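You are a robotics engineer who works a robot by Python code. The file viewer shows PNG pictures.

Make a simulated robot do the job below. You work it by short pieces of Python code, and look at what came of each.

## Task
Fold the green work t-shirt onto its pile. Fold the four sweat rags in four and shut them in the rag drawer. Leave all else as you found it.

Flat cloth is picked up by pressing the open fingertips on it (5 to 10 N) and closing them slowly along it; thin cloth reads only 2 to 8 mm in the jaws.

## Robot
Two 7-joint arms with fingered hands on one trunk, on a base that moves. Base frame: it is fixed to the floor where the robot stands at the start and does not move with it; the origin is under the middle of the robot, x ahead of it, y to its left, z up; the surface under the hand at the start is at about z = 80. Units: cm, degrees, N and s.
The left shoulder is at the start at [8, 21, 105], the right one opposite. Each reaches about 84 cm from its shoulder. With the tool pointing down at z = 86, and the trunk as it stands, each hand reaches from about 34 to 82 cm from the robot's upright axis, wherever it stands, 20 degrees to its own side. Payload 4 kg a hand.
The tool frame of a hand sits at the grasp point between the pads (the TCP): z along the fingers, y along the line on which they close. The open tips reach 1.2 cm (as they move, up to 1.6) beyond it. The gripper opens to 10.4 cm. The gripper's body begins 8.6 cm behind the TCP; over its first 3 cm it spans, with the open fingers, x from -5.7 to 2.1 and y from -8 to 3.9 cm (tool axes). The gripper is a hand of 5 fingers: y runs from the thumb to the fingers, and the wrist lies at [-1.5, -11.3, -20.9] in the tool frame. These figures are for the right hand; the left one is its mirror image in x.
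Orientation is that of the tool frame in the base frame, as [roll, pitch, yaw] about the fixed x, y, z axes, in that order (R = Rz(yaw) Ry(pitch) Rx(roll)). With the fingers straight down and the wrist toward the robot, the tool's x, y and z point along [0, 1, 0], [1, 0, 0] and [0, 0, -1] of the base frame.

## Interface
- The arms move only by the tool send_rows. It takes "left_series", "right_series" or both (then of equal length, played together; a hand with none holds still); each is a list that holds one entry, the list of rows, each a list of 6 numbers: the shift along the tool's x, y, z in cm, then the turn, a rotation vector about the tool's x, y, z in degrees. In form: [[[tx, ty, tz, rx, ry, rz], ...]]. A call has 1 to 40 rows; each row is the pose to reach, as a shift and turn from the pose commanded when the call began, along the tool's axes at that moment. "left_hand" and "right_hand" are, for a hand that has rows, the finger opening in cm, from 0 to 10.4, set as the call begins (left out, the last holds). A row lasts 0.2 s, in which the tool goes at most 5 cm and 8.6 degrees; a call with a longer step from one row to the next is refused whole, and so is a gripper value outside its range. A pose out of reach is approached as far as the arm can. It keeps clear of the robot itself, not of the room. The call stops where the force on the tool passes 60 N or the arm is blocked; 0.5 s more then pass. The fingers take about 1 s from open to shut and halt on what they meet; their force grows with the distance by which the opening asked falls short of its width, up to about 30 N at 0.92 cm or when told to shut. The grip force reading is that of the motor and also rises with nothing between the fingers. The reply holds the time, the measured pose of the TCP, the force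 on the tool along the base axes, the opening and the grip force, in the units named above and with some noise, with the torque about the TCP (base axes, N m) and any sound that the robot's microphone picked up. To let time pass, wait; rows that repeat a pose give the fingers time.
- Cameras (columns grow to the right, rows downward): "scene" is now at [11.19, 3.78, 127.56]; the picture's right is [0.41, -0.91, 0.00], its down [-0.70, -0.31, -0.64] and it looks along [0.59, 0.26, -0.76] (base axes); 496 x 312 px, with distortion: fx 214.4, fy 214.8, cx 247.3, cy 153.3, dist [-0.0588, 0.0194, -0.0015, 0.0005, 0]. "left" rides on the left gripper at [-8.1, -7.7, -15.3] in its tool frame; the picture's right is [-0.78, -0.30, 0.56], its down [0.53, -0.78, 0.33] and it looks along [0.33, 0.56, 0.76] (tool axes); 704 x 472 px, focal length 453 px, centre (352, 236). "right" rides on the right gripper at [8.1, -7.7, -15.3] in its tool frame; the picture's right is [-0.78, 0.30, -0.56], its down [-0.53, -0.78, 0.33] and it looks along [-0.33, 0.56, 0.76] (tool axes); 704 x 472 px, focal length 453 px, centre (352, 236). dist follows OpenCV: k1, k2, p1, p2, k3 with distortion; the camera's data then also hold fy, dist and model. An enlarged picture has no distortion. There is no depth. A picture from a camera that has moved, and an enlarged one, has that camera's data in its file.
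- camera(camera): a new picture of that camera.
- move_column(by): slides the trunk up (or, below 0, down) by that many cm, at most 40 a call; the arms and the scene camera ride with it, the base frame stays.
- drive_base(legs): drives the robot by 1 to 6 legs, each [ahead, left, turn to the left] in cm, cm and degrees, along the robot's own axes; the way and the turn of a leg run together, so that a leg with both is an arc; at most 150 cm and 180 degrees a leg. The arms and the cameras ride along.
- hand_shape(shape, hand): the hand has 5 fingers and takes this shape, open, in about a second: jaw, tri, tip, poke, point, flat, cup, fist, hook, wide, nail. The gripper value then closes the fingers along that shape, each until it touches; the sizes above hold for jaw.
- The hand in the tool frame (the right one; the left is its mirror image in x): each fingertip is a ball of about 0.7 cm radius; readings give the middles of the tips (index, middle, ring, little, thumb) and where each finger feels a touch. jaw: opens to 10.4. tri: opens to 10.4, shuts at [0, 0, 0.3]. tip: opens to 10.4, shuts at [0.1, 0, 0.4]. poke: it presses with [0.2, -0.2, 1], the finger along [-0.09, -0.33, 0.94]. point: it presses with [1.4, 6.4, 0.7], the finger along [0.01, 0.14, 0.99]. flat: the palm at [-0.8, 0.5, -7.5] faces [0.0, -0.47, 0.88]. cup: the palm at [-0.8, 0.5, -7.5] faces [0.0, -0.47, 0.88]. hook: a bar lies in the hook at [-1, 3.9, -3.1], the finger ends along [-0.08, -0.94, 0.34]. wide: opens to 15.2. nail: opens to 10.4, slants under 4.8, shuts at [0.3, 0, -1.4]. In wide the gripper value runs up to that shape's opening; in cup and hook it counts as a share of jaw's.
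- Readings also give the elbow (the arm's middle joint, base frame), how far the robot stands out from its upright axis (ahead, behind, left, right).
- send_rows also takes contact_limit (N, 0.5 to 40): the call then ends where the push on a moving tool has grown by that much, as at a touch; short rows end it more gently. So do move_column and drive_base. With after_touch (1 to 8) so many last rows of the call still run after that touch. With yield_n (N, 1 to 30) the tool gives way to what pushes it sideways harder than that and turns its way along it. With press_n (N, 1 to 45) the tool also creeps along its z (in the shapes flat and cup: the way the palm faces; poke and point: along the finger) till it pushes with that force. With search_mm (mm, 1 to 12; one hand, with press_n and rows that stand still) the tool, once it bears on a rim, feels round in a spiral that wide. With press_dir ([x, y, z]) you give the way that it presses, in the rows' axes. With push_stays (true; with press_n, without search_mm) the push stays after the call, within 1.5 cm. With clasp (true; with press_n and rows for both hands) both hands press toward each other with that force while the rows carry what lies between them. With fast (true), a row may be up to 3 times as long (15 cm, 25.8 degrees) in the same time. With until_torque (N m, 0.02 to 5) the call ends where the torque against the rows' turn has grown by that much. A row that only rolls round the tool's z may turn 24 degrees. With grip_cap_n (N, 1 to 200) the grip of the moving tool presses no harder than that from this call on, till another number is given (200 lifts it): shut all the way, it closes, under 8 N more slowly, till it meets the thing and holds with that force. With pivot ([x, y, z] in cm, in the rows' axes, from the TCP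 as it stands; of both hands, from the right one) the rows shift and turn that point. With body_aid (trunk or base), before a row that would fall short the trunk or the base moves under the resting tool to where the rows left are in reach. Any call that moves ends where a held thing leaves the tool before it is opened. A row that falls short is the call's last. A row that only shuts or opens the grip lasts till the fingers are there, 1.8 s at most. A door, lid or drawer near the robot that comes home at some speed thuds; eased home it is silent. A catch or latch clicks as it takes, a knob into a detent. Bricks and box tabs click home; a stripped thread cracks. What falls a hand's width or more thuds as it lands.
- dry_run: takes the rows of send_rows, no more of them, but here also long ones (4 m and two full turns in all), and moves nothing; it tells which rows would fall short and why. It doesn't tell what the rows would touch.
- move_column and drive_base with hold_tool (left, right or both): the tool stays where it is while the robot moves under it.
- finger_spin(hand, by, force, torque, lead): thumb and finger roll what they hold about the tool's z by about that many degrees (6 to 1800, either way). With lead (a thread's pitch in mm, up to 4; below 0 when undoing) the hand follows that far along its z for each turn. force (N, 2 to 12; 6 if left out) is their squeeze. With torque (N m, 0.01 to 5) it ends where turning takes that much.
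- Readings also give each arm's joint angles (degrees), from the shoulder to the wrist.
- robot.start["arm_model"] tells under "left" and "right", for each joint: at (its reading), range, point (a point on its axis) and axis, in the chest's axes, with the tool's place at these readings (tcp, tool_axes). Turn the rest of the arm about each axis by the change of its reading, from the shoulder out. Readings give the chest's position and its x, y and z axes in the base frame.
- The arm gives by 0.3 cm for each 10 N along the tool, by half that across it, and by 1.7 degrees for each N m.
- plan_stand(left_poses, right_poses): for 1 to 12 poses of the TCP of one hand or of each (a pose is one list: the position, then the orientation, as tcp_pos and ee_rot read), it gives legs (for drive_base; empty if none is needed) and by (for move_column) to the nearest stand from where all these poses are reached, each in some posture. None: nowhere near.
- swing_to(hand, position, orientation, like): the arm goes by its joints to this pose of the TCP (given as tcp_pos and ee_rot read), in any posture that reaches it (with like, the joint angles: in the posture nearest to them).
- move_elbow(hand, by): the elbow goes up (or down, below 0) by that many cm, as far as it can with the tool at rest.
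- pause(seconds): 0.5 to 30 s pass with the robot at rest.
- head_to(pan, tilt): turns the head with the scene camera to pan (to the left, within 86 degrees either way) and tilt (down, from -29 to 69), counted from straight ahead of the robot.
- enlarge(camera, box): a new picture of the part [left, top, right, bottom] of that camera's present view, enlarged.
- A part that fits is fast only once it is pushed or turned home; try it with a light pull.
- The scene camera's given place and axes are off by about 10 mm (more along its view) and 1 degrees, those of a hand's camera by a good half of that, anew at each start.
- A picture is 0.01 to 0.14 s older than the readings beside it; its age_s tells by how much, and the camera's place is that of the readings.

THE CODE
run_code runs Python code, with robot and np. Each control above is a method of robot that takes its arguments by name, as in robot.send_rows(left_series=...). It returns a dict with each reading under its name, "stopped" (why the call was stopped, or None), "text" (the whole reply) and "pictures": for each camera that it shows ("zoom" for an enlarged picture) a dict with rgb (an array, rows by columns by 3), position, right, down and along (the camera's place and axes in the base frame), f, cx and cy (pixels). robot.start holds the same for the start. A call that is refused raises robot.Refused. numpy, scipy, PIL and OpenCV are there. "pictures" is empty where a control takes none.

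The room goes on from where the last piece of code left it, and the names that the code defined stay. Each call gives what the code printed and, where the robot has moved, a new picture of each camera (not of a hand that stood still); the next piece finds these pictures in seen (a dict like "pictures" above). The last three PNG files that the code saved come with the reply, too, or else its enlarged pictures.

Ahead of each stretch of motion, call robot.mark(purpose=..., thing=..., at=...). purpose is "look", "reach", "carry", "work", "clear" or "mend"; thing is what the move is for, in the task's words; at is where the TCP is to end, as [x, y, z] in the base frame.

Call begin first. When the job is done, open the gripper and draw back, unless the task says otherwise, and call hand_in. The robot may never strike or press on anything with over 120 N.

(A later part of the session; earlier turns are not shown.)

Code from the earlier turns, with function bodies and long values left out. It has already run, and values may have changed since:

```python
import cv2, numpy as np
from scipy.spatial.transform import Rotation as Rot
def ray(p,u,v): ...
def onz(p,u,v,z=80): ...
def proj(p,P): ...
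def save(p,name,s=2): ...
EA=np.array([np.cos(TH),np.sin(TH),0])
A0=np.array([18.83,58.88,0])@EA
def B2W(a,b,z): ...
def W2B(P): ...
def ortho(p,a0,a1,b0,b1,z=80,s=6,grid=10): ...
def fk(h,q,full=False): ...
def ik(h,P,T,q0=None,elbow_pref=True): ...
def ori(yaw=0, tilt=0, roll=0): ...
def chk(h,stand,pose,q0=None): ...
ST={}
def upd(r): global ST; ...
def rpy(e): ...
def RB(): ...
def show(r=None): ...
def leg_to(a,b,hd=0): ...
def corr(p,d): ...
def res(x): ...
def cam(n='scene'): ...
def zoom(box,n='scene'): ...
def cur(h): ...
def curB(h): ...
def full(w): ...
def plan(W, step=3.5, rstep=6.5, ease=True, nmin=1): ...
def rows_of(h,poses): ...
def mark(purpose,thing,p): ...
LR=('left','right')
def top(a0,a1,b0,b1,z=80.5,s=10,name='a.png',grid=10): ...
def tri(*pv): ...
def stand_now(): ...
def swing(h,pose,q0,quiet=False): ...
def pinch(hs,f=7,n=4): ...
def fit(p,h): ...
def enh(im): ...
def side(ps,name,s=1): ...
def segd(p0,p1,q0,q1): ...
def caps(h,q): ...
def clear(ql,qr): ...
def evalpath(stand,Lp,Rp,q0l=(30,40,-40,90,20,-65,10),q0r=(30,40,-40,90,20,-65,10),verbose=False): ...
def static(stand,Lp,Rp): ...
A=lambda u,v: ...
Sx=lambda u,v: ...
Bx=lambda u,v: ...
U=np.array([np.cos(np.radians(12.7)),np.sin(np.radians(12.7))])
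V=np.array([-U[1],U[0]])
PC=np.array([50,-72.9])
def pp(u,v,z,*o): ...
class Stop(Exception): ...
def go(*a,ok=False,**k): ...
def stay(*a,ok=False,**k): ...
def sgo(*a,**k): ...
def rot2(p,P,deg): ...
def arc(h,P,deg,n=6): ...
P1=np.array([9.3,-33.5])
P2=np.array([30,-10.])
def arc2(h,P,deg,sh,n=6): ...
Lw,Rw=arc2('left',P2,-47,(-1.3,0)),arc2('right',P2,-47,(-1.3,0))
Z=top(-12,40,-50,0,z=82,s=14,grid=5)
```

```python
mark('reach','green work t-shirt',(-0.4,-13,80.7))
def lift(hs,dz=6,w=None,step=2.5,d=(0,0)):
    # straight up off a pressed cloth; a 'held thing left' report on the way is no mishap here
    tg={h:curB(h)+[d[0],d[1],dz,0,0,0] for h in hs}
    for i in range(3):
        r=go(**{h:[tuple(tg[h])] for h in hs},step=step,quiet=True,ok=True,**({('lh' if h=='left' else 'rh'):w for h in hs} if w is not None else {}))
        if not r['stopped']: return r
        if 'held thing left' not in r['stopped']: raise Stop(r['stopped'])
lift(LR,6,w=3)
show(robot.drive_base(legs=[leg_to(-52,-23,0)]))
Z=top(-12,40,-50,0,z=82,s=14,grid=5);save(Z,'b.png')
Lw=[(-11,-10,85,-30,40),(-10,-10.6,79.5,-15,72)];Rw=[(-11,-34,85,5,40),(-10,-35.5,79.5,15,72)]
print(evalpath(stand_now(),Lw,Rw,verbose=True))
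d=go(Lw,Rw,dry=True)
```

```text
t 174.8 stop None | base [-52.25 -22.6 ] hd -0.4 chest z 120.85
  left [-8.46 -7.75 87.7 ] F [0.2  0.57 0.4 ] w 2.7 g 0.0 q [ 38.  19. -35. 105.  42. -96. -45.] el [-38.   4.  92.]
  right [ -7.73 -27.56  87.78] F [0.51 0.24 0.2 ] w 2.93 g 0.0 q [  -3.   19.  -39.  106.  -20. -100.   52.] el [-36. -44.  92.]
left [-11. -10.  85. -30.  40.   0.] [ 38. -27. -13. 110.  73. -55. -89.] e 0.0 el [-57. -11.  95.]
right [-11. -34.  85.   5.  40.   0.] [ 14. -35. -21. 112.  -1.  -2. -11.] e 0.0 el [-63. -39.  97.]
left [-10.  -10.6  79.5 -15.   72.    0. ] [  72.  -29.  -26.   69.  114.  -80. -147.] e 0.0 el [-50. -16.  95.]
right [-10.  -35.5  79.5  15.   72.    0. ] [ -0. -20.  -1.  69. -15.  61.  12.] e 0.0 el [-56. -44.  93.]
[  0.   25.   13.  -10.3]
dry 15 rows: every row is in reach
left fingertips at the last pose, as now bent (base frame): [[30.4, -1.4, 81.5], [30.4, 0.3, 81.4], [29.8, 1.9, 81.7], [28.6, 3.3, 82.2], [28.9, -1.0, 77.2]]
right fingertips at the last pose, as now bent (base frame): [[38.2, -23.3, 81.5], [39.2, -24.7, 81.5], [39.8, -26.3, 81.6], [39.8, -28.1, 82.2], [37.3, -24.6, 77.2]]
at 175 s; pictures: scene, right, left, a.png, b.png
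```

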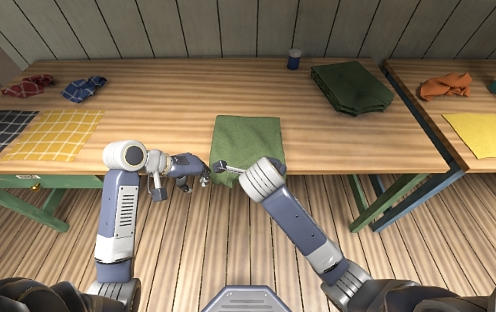

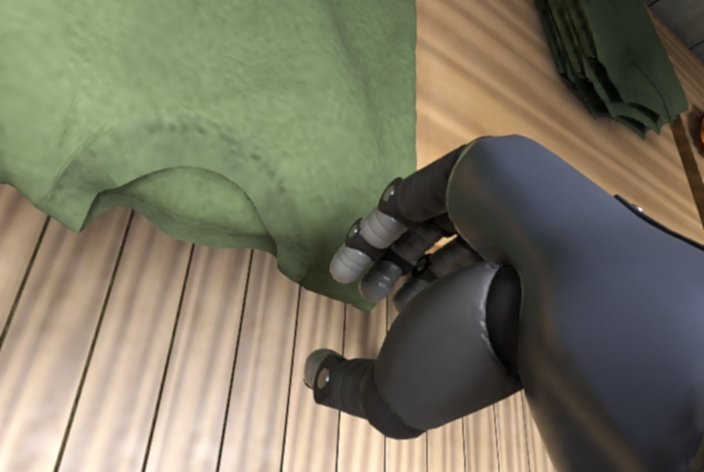

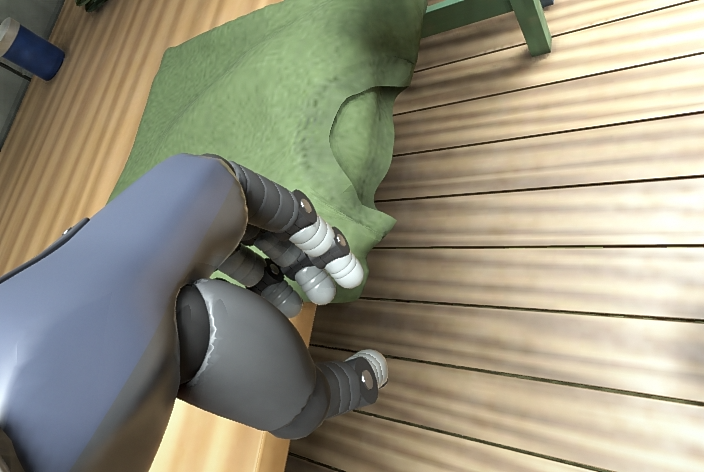

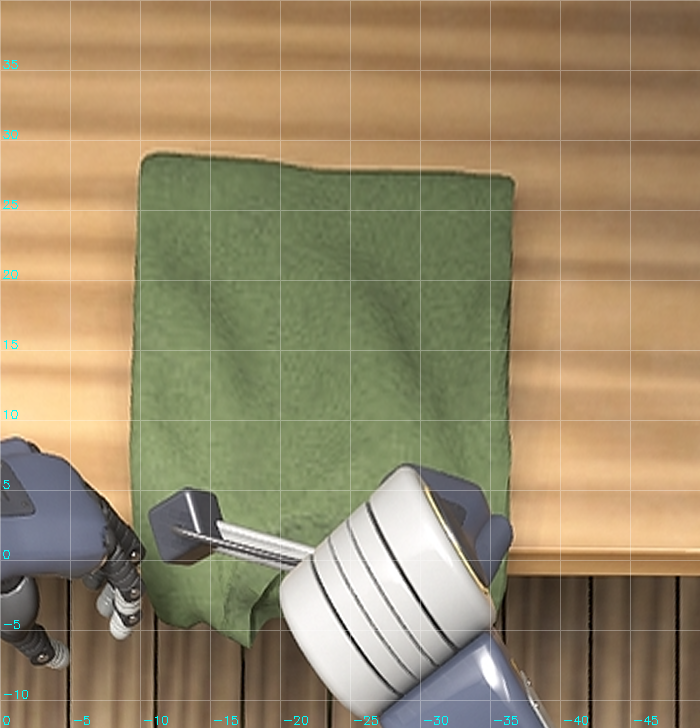

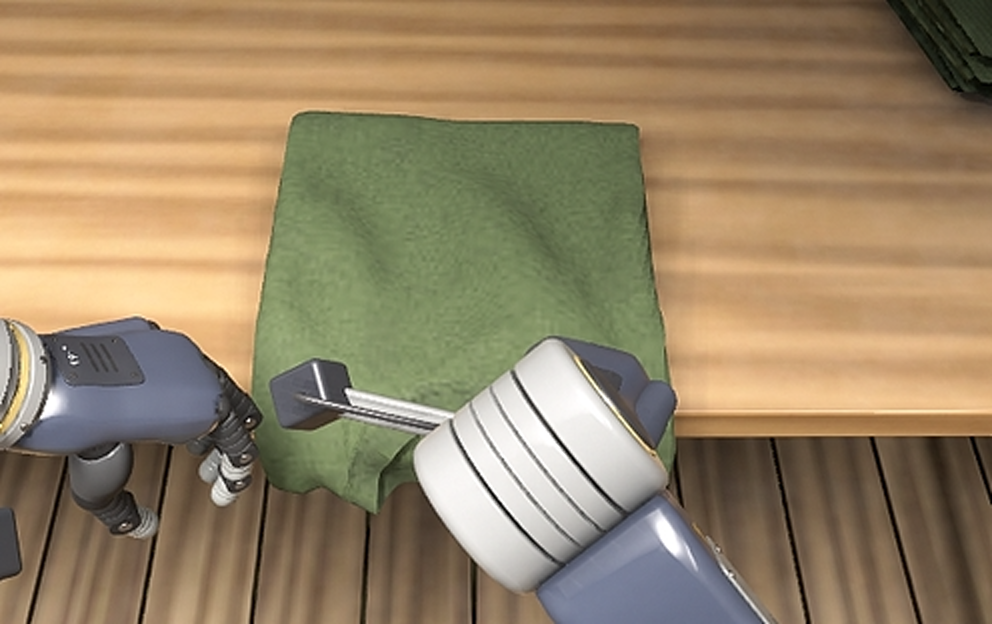

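```python
def simswing(h,pose,q0):
    pose=full(pose);st=stand_now();q=chk(h,st,tuple(float(v) for v in pose),np.array(q0,float));qs=np.array(ST[h+'_joint angles'])
    Rz=Rot.from_euler('z',st[2],degrees=True).as_matrix()
    for t in np.linspace(0,1,6):
        P,T=fk(h,qs+(q-qs)*t);print('  ',Rz@P+[st[0],st[1],st[3]])
simswing('left',(-10,-10.4,79.5,-15,72),[10,-20,-10,70,-10,60,0])
simswing('right',(-10,-35.6,79.5,15,72),[10,-20,-10,70,-10,60,0])
```

```text
left (-10.0, -10.4, 79.5, -15.0, 72.0, 0.0) q [  4. -20.  -5.  69. -16.  61.  11.] err 0.0 0.0 elbow [-56.  -2.  93.]
   [-8.43 -7.9  87.84]
   [-0.11 -7.82 84.09]
   [ 4.11 -5.29 80.74]
   [ 3.84 -3.73 78.91]
   [-0.7  -5.54 78.77]
   [-10.  -10.4  79.5]
right (-10.0, -35.6, 79.5, 15.0, 72.0, 0.0) q [  3. -20.  -2.  69. -18.  61.  13.] err 0.0 0.0 elbow [-56. -43.  93.]
   [ -7.69 -27.77  87.8 ]
   [ -1.88 -25.94  83.99]
   [  1.29 -25.97  81.04]
   [  1.23 -27.87  79.18]
   [ -2.47 -31.31  78.61]
   [-10.  -35.6  79.5]
at 175 s; pictures: none, as the robot has not moved
```

```python
Lw=[(-11,-10,86,-17,12),(-11.5,-10.2,83,-14,42),(-11,-10.3,79.5,-14,72)];Rw=[(-11,-34.5,86,10,12),(-11.5,-35.4,83,13,42),(-11,-35.6,79.5,14,72)]
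sgo(Lw,Rw,lh=9,rh=9)
```

```text
t 179.5 stop None | base [-52.25 -22.6 ] hd -0.4 chest z 120.9
  left [-11.03 -10.31  79.44] F [1.12 0.45 0.3 ] w 8.8 g 0.0 q [-65. -26.  20.  70.  37.  68. -19.] el [-51.  12.  95.]
  right [-10.86 -35.7   79.44] F [-0.13 -0.06 -0.2 ] w 9.17 g 0.1 q [-50. -24.  18.  69.  22.  63. -10.] el [-54. -54.  94.]
  >> left joints allow a turn about the tool's z of: [130.0, -160.0]
  >> right joints allow a turn about the tool's z of: [160.0, -130.0]
at 179 s; pictures: scene, right, left
```

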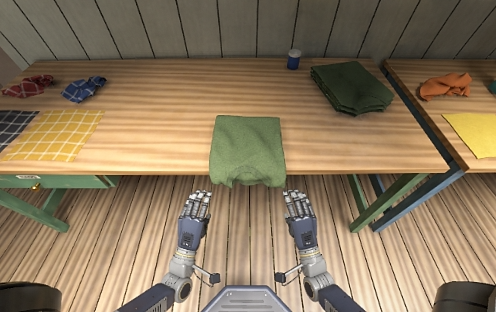

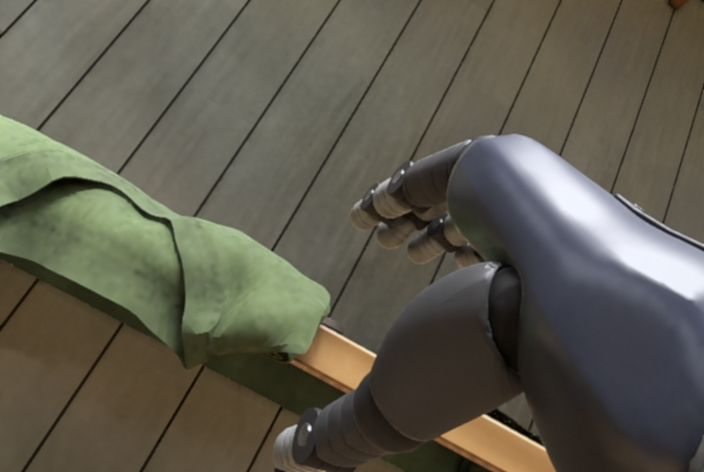

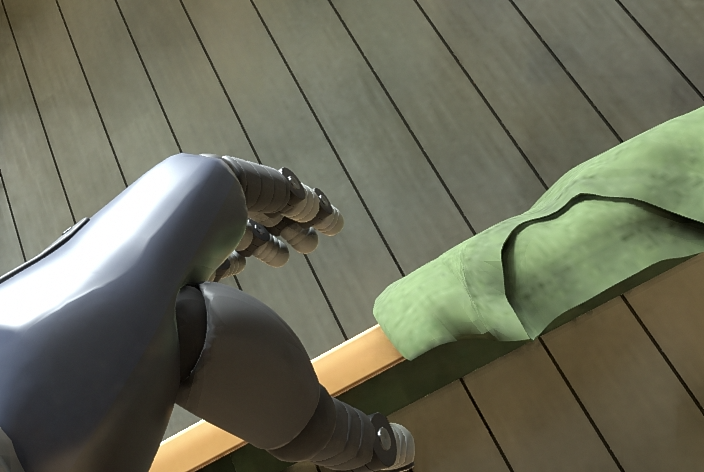

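```python
Z1=zoom([340,230,570,390],'left');Z2=zoom([150,230,380,390],'right');side([Z1,Z2],'a.png')
Z3=zoom([200,150,295,200]);save(Z3,'b.png',2)
pl,pr=cam('left'),cam('right')
```

```text
x offsets [   0  704 1408]
at 179 s; pictures: a.png, b.png
```

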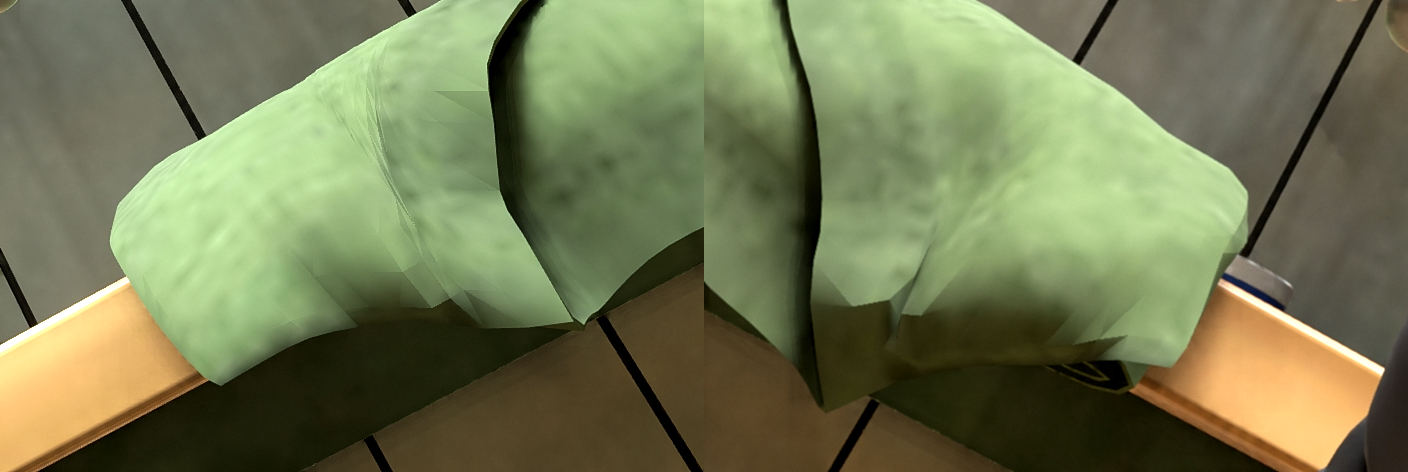

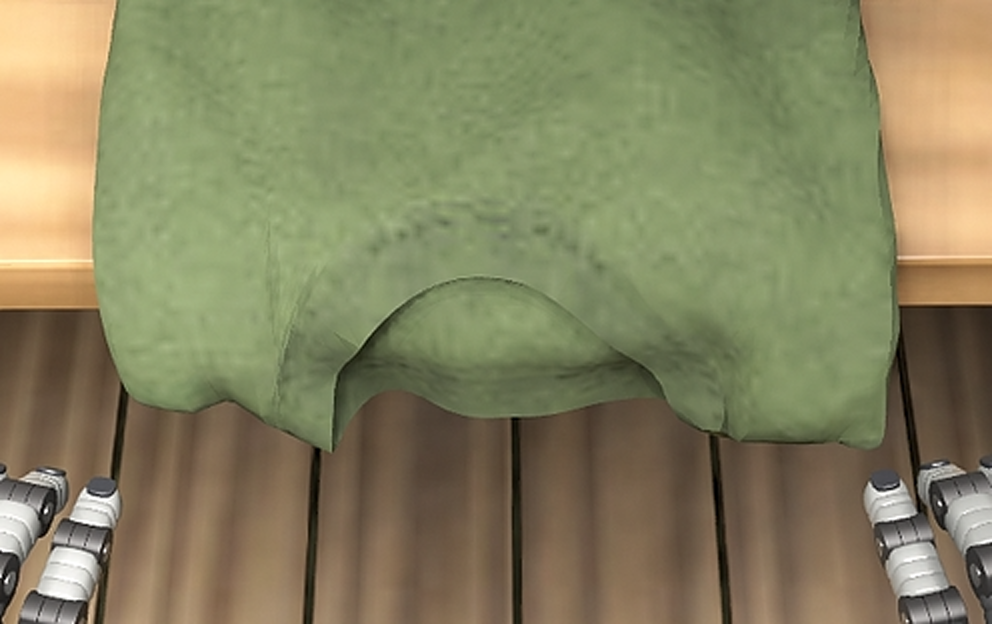

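```python
print('L corner',tri((Z1,(221,385)),(Z3,(132/2,401/2))))
print('L neck',tri((Z1,(584,324)),(Z3,(333/2,452/2))))
print('R corner',tri((Z2,(1175-704,366)),(Z3,(880/2,447/2))))
print('R neck',tri((Z2,(826-704,410)),(Z3,(690/2,428/2))))
def ona(p,u,v,a):
    d=ray(p,u,v);o=np.array(p['position']);t=(a+A0-o@EA)/(d@EA);return W2B(o+d*t)
print('edge top',W2B(onz(Z3,25,261/2,80)),W2B(onz(Z3,470,259/2,80)))
print(ona(Z1,60,318,1.3),ona(Z1,120,425,1.3),ona(Z3,25,309/2,1.3),ona(Z2,1300-704,328,1.3),ona(Z2,1250-704,462,1.3))
print('hem R',ona(Z2,1125-704,392,-1),ona(Z2,1125-704,392,-2.5))
print('apron low',ona(Z1,450,398,4),ona(Z1,450,398,6))
```

```text
L corner [ -1.41 -10.61  76.7    0.07]
L neck [ -2.29 -17.37  74.57   0.01]
R corner [ -3.81 -35.94  77.38   0.01]
R neck [ -0.85 -30.33  73.59   0.33]
edge top [ 2.19 -7.82 80.  ] [  1.99 -38.32  80.  ]
[ 1.3  -7.76 79.69] [ 1.3  -7.89 76.96] [ 1.3  -7.66 78.34] [  1.3  -38.82  79.56] [  1.3  -39.15  76.46]
hem R [ -1.   -35.66  76.54] [ -2.5  -35.49  76.55]
apron low [  4.   -14.61  74.02] [  6.   -14.63  73.86]
at 179 s; pictures: none, as the robot has not moved
```

```python
def tcp_for(tip,tool,yaw,tilt,roll=0): return (*(np.array(tip,float)-ori(yaw,tilt,roll)@np.array(tool,float)),yaw,tilt,roll)
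TH75=(0,-4.45,0.28)
def thumbs(a,z,t=76): return tcp_for((a,-12.4,z),TH75,-14,t),tcp_for((a,-34.0,z),TH75,14,t)
W=[thumbs(-5,74.6),thumbs(0.5,74.8)]
sgo([w[0] for w in W],[w[1] for w in W],lh=7.5,rh=7.5,step=2.2)
Z1=zoom([300,200,600,460],'left');Z2=zoom([110,200,410,460],'right');side([Z1,Z2],'a.png')
print(ST['left_fingertips'],ST['right_fingertips'])
```

```text
t 182.3 stop None | base [-52.25 -22.6 ] hd -0.4 chest z 120.89
  left [  1.16 -12.66  79.22] F [ 0.09 -0.35 -0.5 ] w 7.3 g 0.1 q [-69.   4.  67.  49. -14.  63.   7.] el [-45.  -3.  91.]
  right [  1.31 -33.76  79.25] F [-0.44 -0.06  0.  ] w 7.72 g 0.1 q [-48.   3.  45.  49. -13.  63.   9.] el [-46. -43.  91.]
  >> left joints allow a turn about the tool's z of: [160.0, -170.0]
  >> right joints allow a turn about the tool's z of: [160.0, -160.0]
x offsets [   0  704 1408]
[[-0.55, 4.44, 0.32], [1.08, 4.52, 0.36], [2.78, 4.5, -0.04], [4.19, 4.6, -1.44], [0.04, -4.49, 0.27]] [[0.64, 4.42, 0.48], [-1.15, 4.55, 0.37], [-2.79, 4.42, 0.08], [-4.38, 4.69, -1.38], [0.03, -4.43, 0.19]]
at 183 s; pictures: scene, right, left, a.png
```

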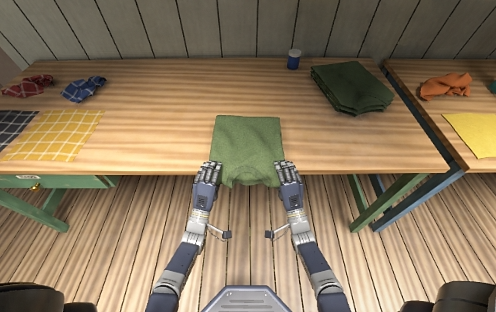

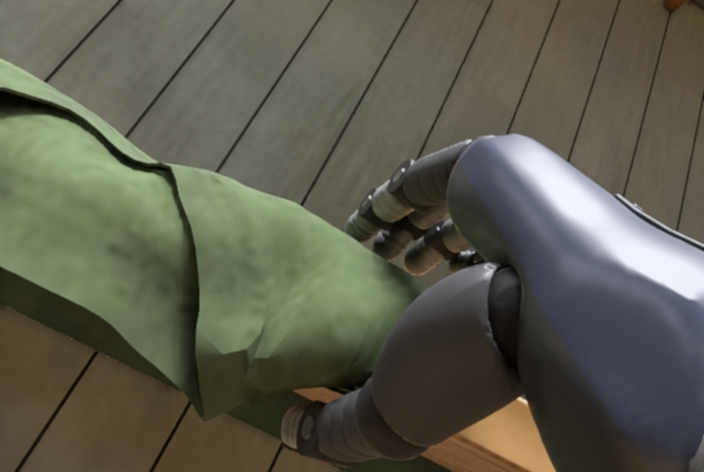

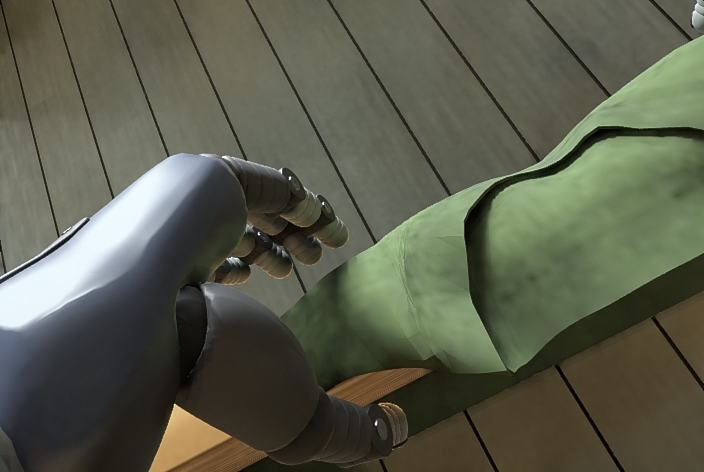

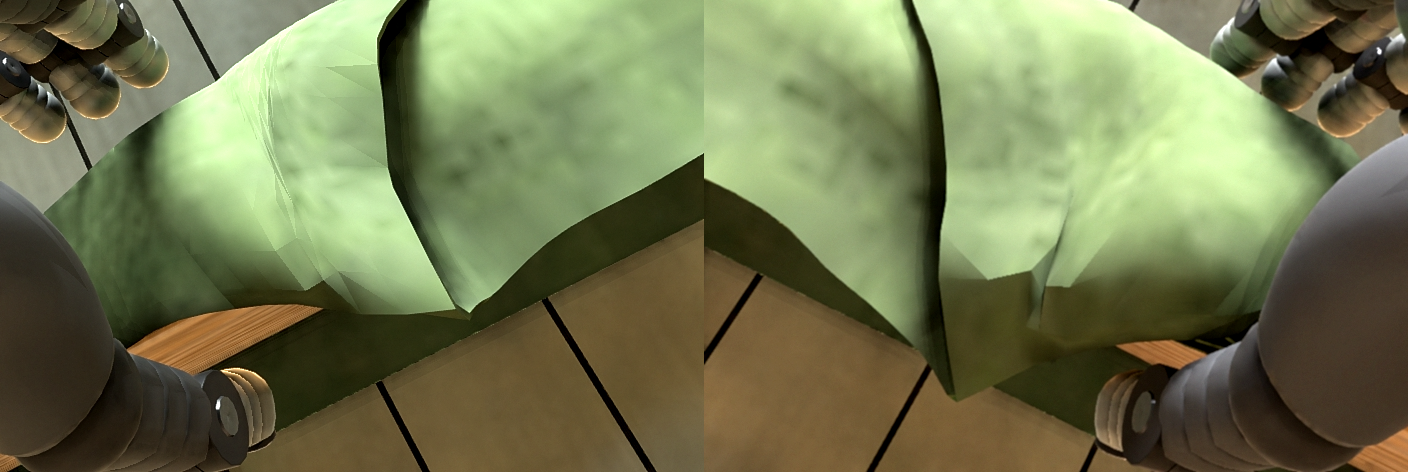

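```python
W=[thumbs(0.25,76.2),thumbs(0.0,77.6),thumbs(-0.8,79.3),thumbs(-0.9,80.8)]
sgo([w[0] for w in W],[w[1] for w in W],step=1.0)
Z1=zoom([280,220,580,472],'left');Z2=zoom([124,220,424,472],'right');side([Z1,Z2],'a.png')
Z3=zoom([190,140,310,205]);save(Z3,'b.png',2)
```

```text
t 186.6 stop None | base [-52.25 -22.6 ] hd -0.4 chest z 120.88
  left [ -0.05 -12.34  85.06] F [0.44 0.06 0.1 ] w 7.3 g 0.2 q [-76. -12.  50.  69.  20.  52.  -9.] el [-47.   5.  92.]
  right [ -0.24 -33.65  85.23] F [ 0.33 -0.86 -0.3 ] w 7.72 g 0.0 q [-56.  -9.  38.  69.   7.  50.  -0.] el [-49. -47.  91.]
  >> left joints allow a turn about the tool's z of: [90.0, -160.0]
  >> right joints allow a turn about the tool's z of: [160.0, -140.0]
x offsets [   0  704 1408]
at 187 s; pictures: scene, right, left, a.png, b.png
```

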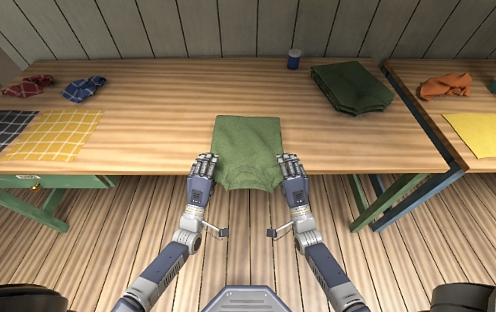

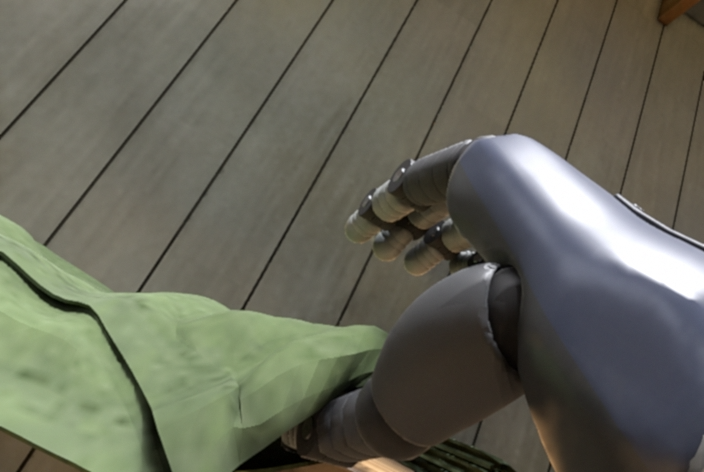

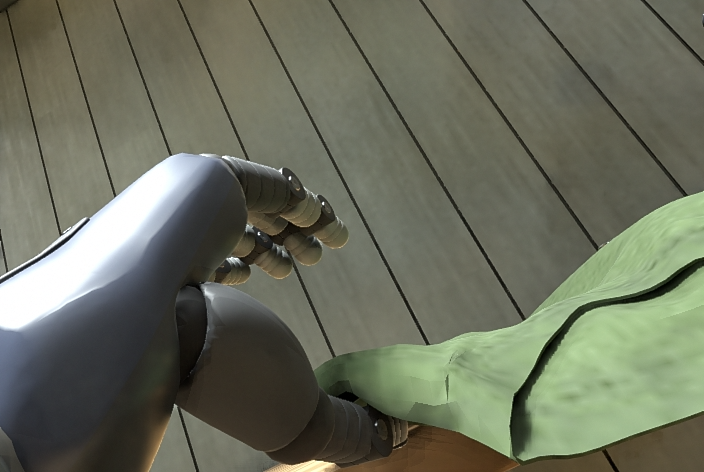

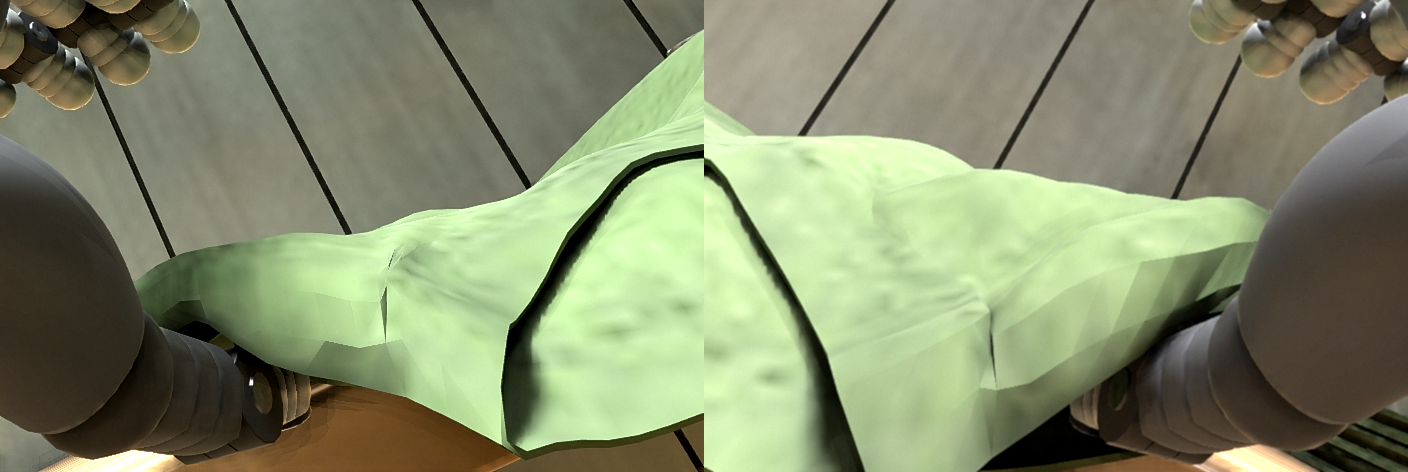

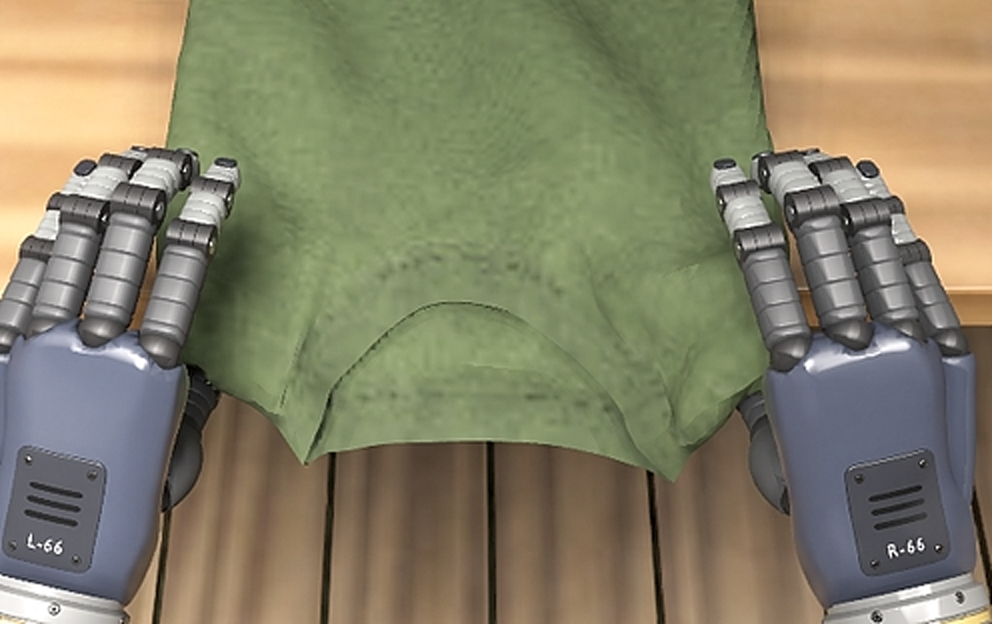

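```python
W=[thumbs(1.0,81.3)]
go([w[0] for w in W],[w[1] for w in W],step=0.8,quiet=True)
stay(LR,6,w=0,grip_cap_n=200)
cl,cr=curB('left'),curB('right')
mark('carry','green work t-shirt',pp(-13,10.5,88))
sgo([(cl[0]+2,cl[1],93,-14,68)],[(cr[0]+2,cr[1],93,14,68)],step=1.8)
Z1=zoom([280,220,680,472],'left');Z2=zoom([24,220,424,472],'right');side([Z1,Z2],'a.png')
Z3=zoom([180,100,320,205]);save(Z3,'b.png',2)
```

```text
t 192.1 stop None | base [-52.25 -22.6 ] hd -0.4 chest z 120.88
  left [  1.91 -12.65  85.72] F [-1.31  1.1   0.7 ] w 0.0 g 30.0 q [-78.  -7.  58.  68.  11.  49.  -5.] el [-47.   3.  91.]
  right [  1.7  -33.98  85.69] F [-1.48  0.63 -0.7 ] w 0.0 g 29.8 q [-56.  -5.  44.  67.  -2.  50.   6.] el [-48. -46.  91.]
  >> left_mean force: [-0.18, -0.01, -0.44]
  >> right_mean force: [-0.21, 0.12, 0.02]
  >> left joints allow a turn about the tool's z of: [90.0, -170.0]
  >> right joints allow a turn about the tool's z of: [160.0, -160.0]
t 194.2 stop None | base [-52.25 -22.6 ] hd -0.4 chest z 120.88
  left [  3.85 -12.79  93.1 ] F [-0.63  0.01 -0.7 ] w 0.0 g 29.9 q [-73.  -9.  55.  89.  17.  21. -10.] el [-47.   3.  91.]
  right [  3.87 -34.07  92.99] F [ 0.95 -0.02 -1.3 ] w 0.0 g 29.7 q [-56.  -7.  45.  89.  -5.  21.  10.] el [-49. -47.  91.]
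  >> left joints allow a turn about the tool's z of: [50.0, -300.0]
  >> right joints allow a turn about the tool's z of: [300.0, -60.0]
x offsets [   0  704 1408]
at 196 s; pictures: scene, right, left, a.png, b.png
```

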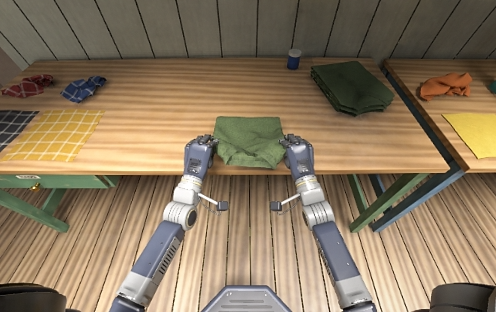

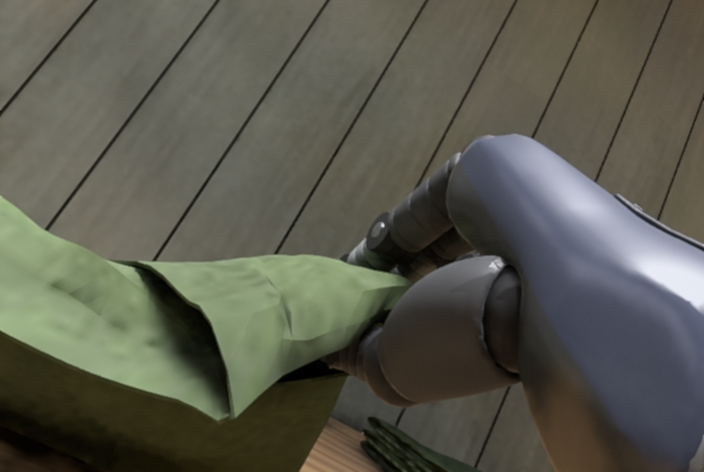

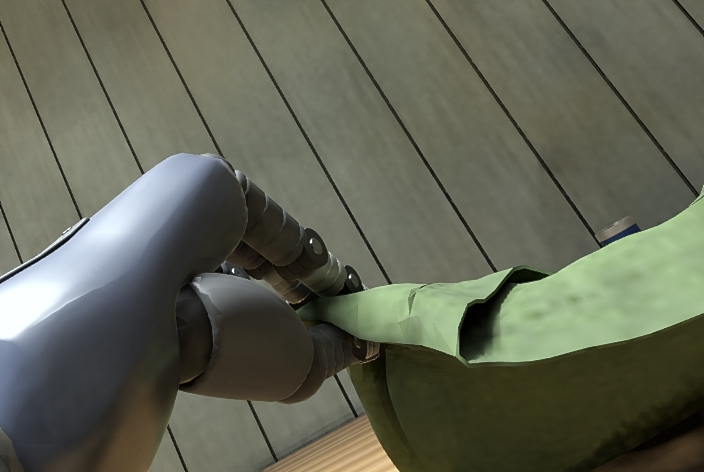

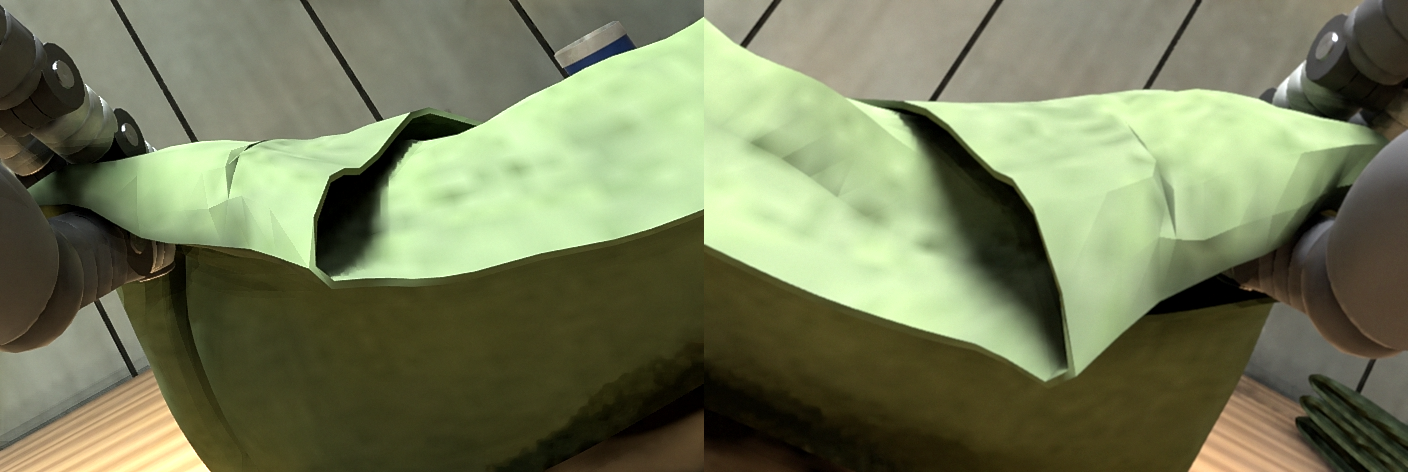

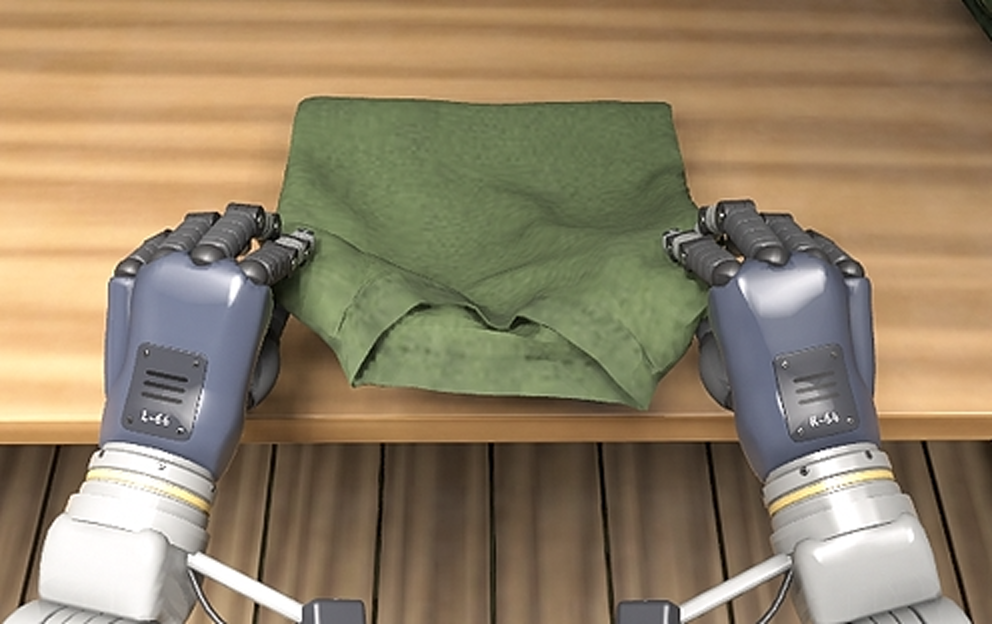

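```python
show(robot.move_column(by=14))
sgo([(15,-12.5,117,-14,62)],[(15,-34.3,116,14,62)],step=2.8)
Z3=zoom([150,60,350,220]);save(Z3,'b.png',2)
print(leg_to(-20,-71,8))
```

```text
t 198.5 stop None | base [-52.25 -22.6 ] hd -0.4 chest z 134.97
  left [  3.95 -12.81 107.12] F [0.14 0.69 0.2 ] w 0.0 g 29.9 q [-74.  -9.  56.  89.  18.  22. -11.] el [-47.   4. 106.]
  right [  3.81 -33.96 106.99] F [ 0.13  0.38 -0.7 ] w 0.0 g 30.0 q [-57.  -7.  46.  89.  -4.  22.  10.] el [-49. -47. 105.]
t 201.7 stop None | base [-52.25 -22.6 ] hd -0.4 chest z 134.71
  left [ 15.07 -12.45 116.97] F [ 0.34 -0.23 -0.8 ] w 0.0 g 30.4 q [ -28.   22.   29.   88. -127.   17.  119.] el [-37.  -7. 106.]
  right [ 15.01 -34.49 116.12] F [-0.98  0.24 -1.2 ] w 0.0 g 30.0 q [ -38.   26.   48.   86. -116.   26.  102.] el [-36. -35. 107.]
  >> left joints allow a turn about the tool's z of: [310.0, -100.0]
  >> right joints allow a turn about the tool's z of: [100.0, -300.0]
[29.017448856962915, -50.46073106161488, 8.449999999999989]
at 202 s; pictures: scene, right, left, b.png
```

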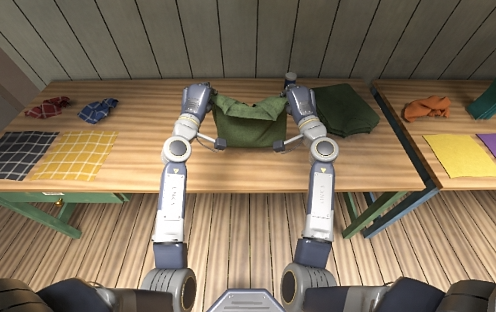

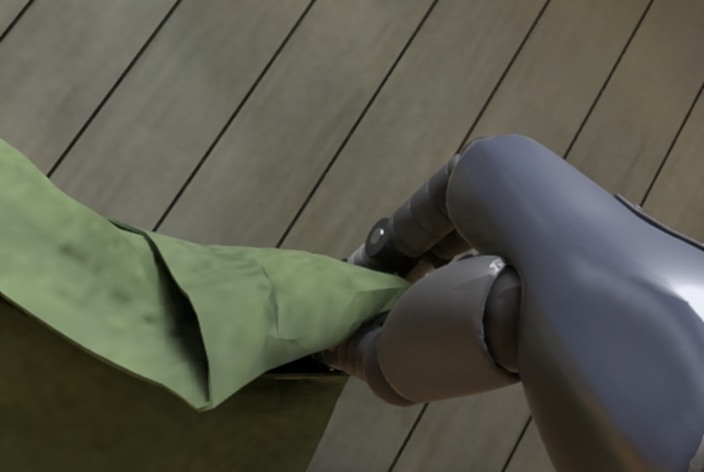

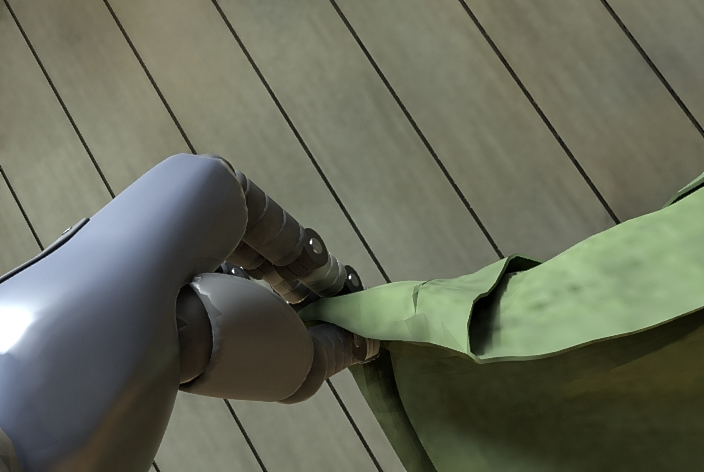

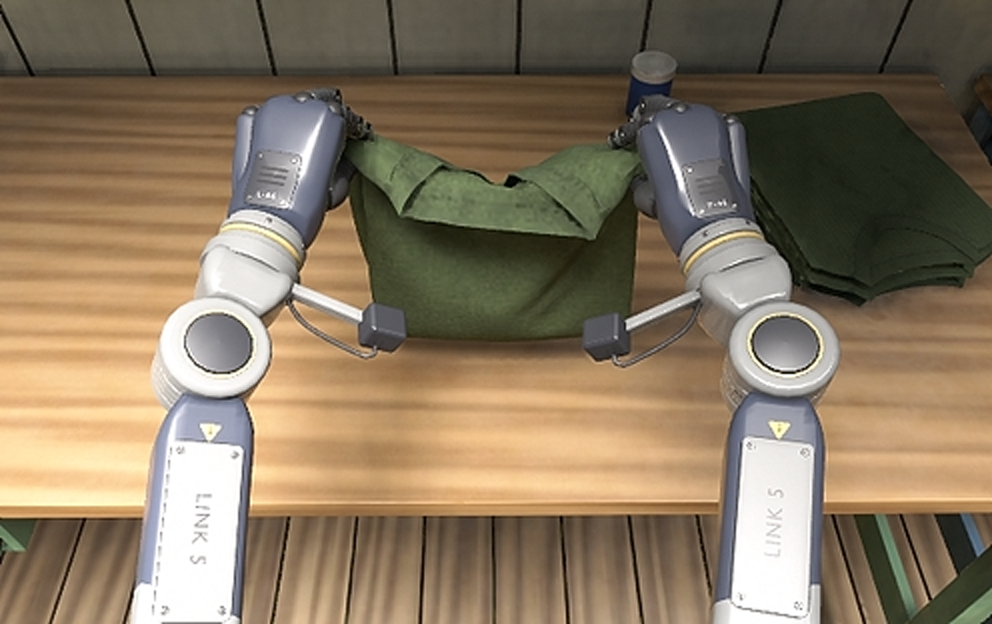

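```python
print('bottom',ona(Z3,250,170.5,16),ona(Z3,250,170.5,18))
show(robot.drive_base(legs=[leg_to(-19.5,-68,5)]))
Z3=zoom([150,60,380,230]);save(Z3,'b.png',2)
print(curB('left'),curB('right'))
YL,YR=12.7-14,12.7+14
def lay(u,z,t,du=0,dz=0): return pp(u,10.45,z,YL,t),pp(u+du,-11.3,z+dz,YR,t)
W=[lay(12.5,113,58,0,-1.2),lay(12,110,58,0,-1.2),lay(6,103.5,56,.5,-.8),lay(-3,95.5,54,1,-.3),lay(-10.6,88.7,52,1.3,0)]
d=go([w[0] for w in W],[w[1] for w in W],step=2.2,dry=True)
```

```text
bottom [ 16.   -24.7   89.83] [ 18.   -24.77  87.41]
t 208.7 stop None | base [-19.37 -67.12] hd 4.4 chest z 134.86
  left [ 47.08 -51.51 116.86] F [-0.19 -0.25 -1.7 ] w 0.0 g 29.7 q [ -28.   22.   29.   88. -126.   17.  119.] el [ -4. -50. 107.]
  right [ 48.95 -73.38 116.04] F [-0.53  0.29 -0.6 ] w 0.0 g 30.3 q [ -38.   26.   48.   86. -116.   26.  102.] el [ -2. -78. 107.]
[ 47.08 -51.51 116.86  -8.45  61.8    0.  ] [ 48.95 -73.38 116.04  19.05  61.9   -0.2 ]
dry 26 rows: every row is in reach
left fingertips at the last pose, as now bent (base frame): [[92.9, -36.7, 88.9], [92.2, -35.2, 88.7], [91.2, -33.7, 88.7], [89.9, -32.6, 89.7], [91.7, -36.5, 87.8]]
right fingertips at the last pose, as now bent (base frame): [[104.8, -53.1, 88.7], [106.2, -54.2, 88.8], [106.8, -55.9, 88.7], [107.4, -57.6, 89.6], [104.5, -54.4, 87.4]]
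at 210 s; pictures: scene, right, left, b.png
```

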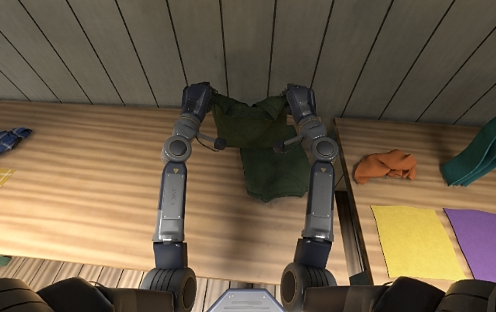

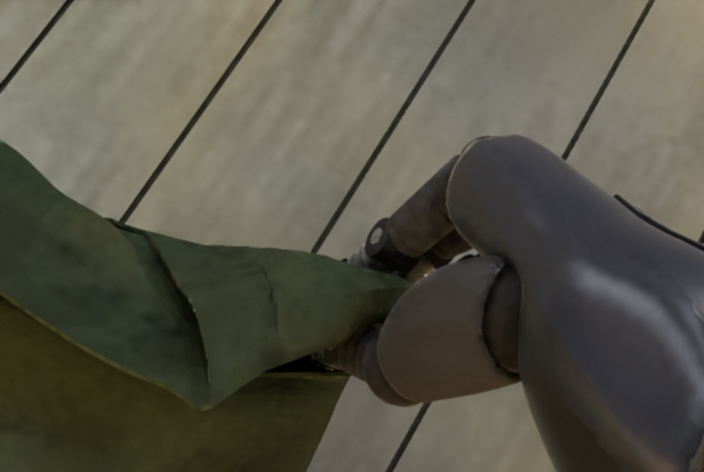

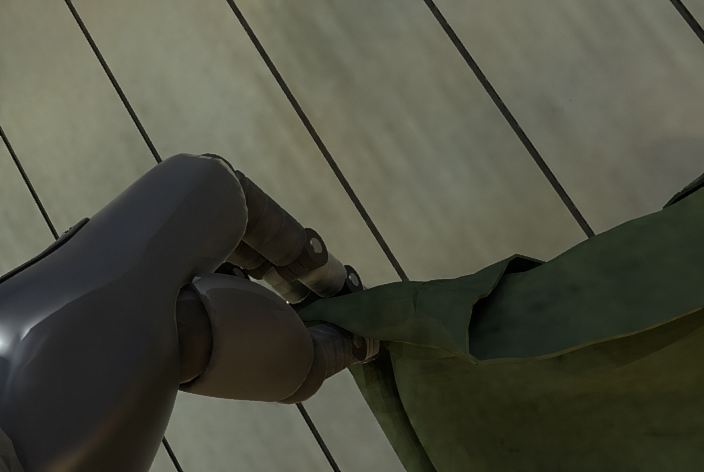

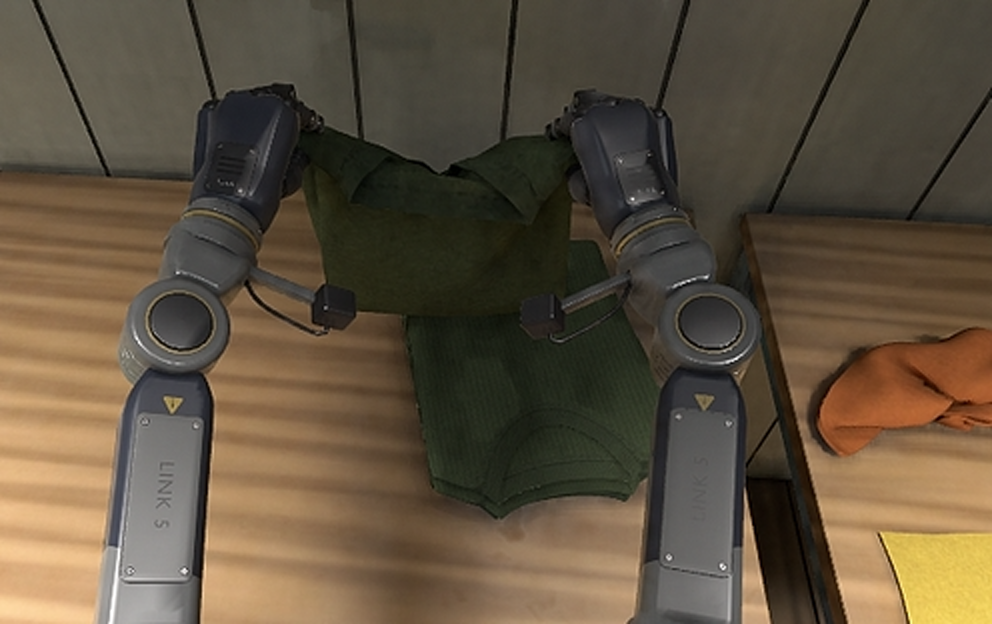

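```python
def uvp(P): d=np.array(P[:2])-PC;return np.array([d@U,d@V])
for uv in[(430,478),(497,500),(625,482),(597,240),(648,452)]: print(uvp(W2B(onz(Z3,uv[0]/2,uv[1]/2,85))))
W=[lay(10,116,60,0,-1.0),lay(14.3,114.5,60,0,-1.0)]
d=go([w[0] for w in W],[w[1] for w in W],step=2.2,dry=True)
if 'every row' in d['text']:
    go([w[0] for w in W],[w[1] for w in W],step=2.2)
    Z3=zoom([190,60,380,230]);save(Z3,'b.png',2)
```

```text
[-16.01  13.54]
[-19.51   7.04]
[-19.4   -6.68]
[ 15.97 -13.66]
[-16.27 -10.21]
dry 12 rows: every row is in reach
left fingertips at the last pose, as now bent (base frame): [[113.9, -23.5, 114.8], [113.2, -21.9, 114.6], [112.3, -20.4, 114.6], [110.8, -19.3, 115.4], [112.9, -23.2, 113.6]]
right fingertips at the last pose, as now bent (base frame): [[124.7, -40.6, 113.7], [126.1, -41.6, 113.8], [126.7, -43.4, 113.6], [127.2, -45.1, 114.4], [124.5, -41.7, 112.3]]
t 216.5 stop None | base [-19.37 -67.12] hd 4.4 chest z 134.91
  left [ 61.57 -59.49 114.54] F [-0.11 -0.6   0.3 ] w 0.0 g 30.2 q [ -21.   50.    8.   39. -136.  -13.  130.] el [  8. -52. 114.]
  right [ 66.41 -80.56 113.63] F [0.32 0.31 0.  ] w 0.0 g 30.2 q [   4.   63.   45.   17. -103.   44.   60.] el [ 16. -85. 120.]
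  >> left joints allow a turn about the tool's z of: [50.0, -70.0]
  >> right joints allow a turn about the tool's z of: [140.0, -10.0]
at 217 s; pictures: scene, right, left, b.png
```

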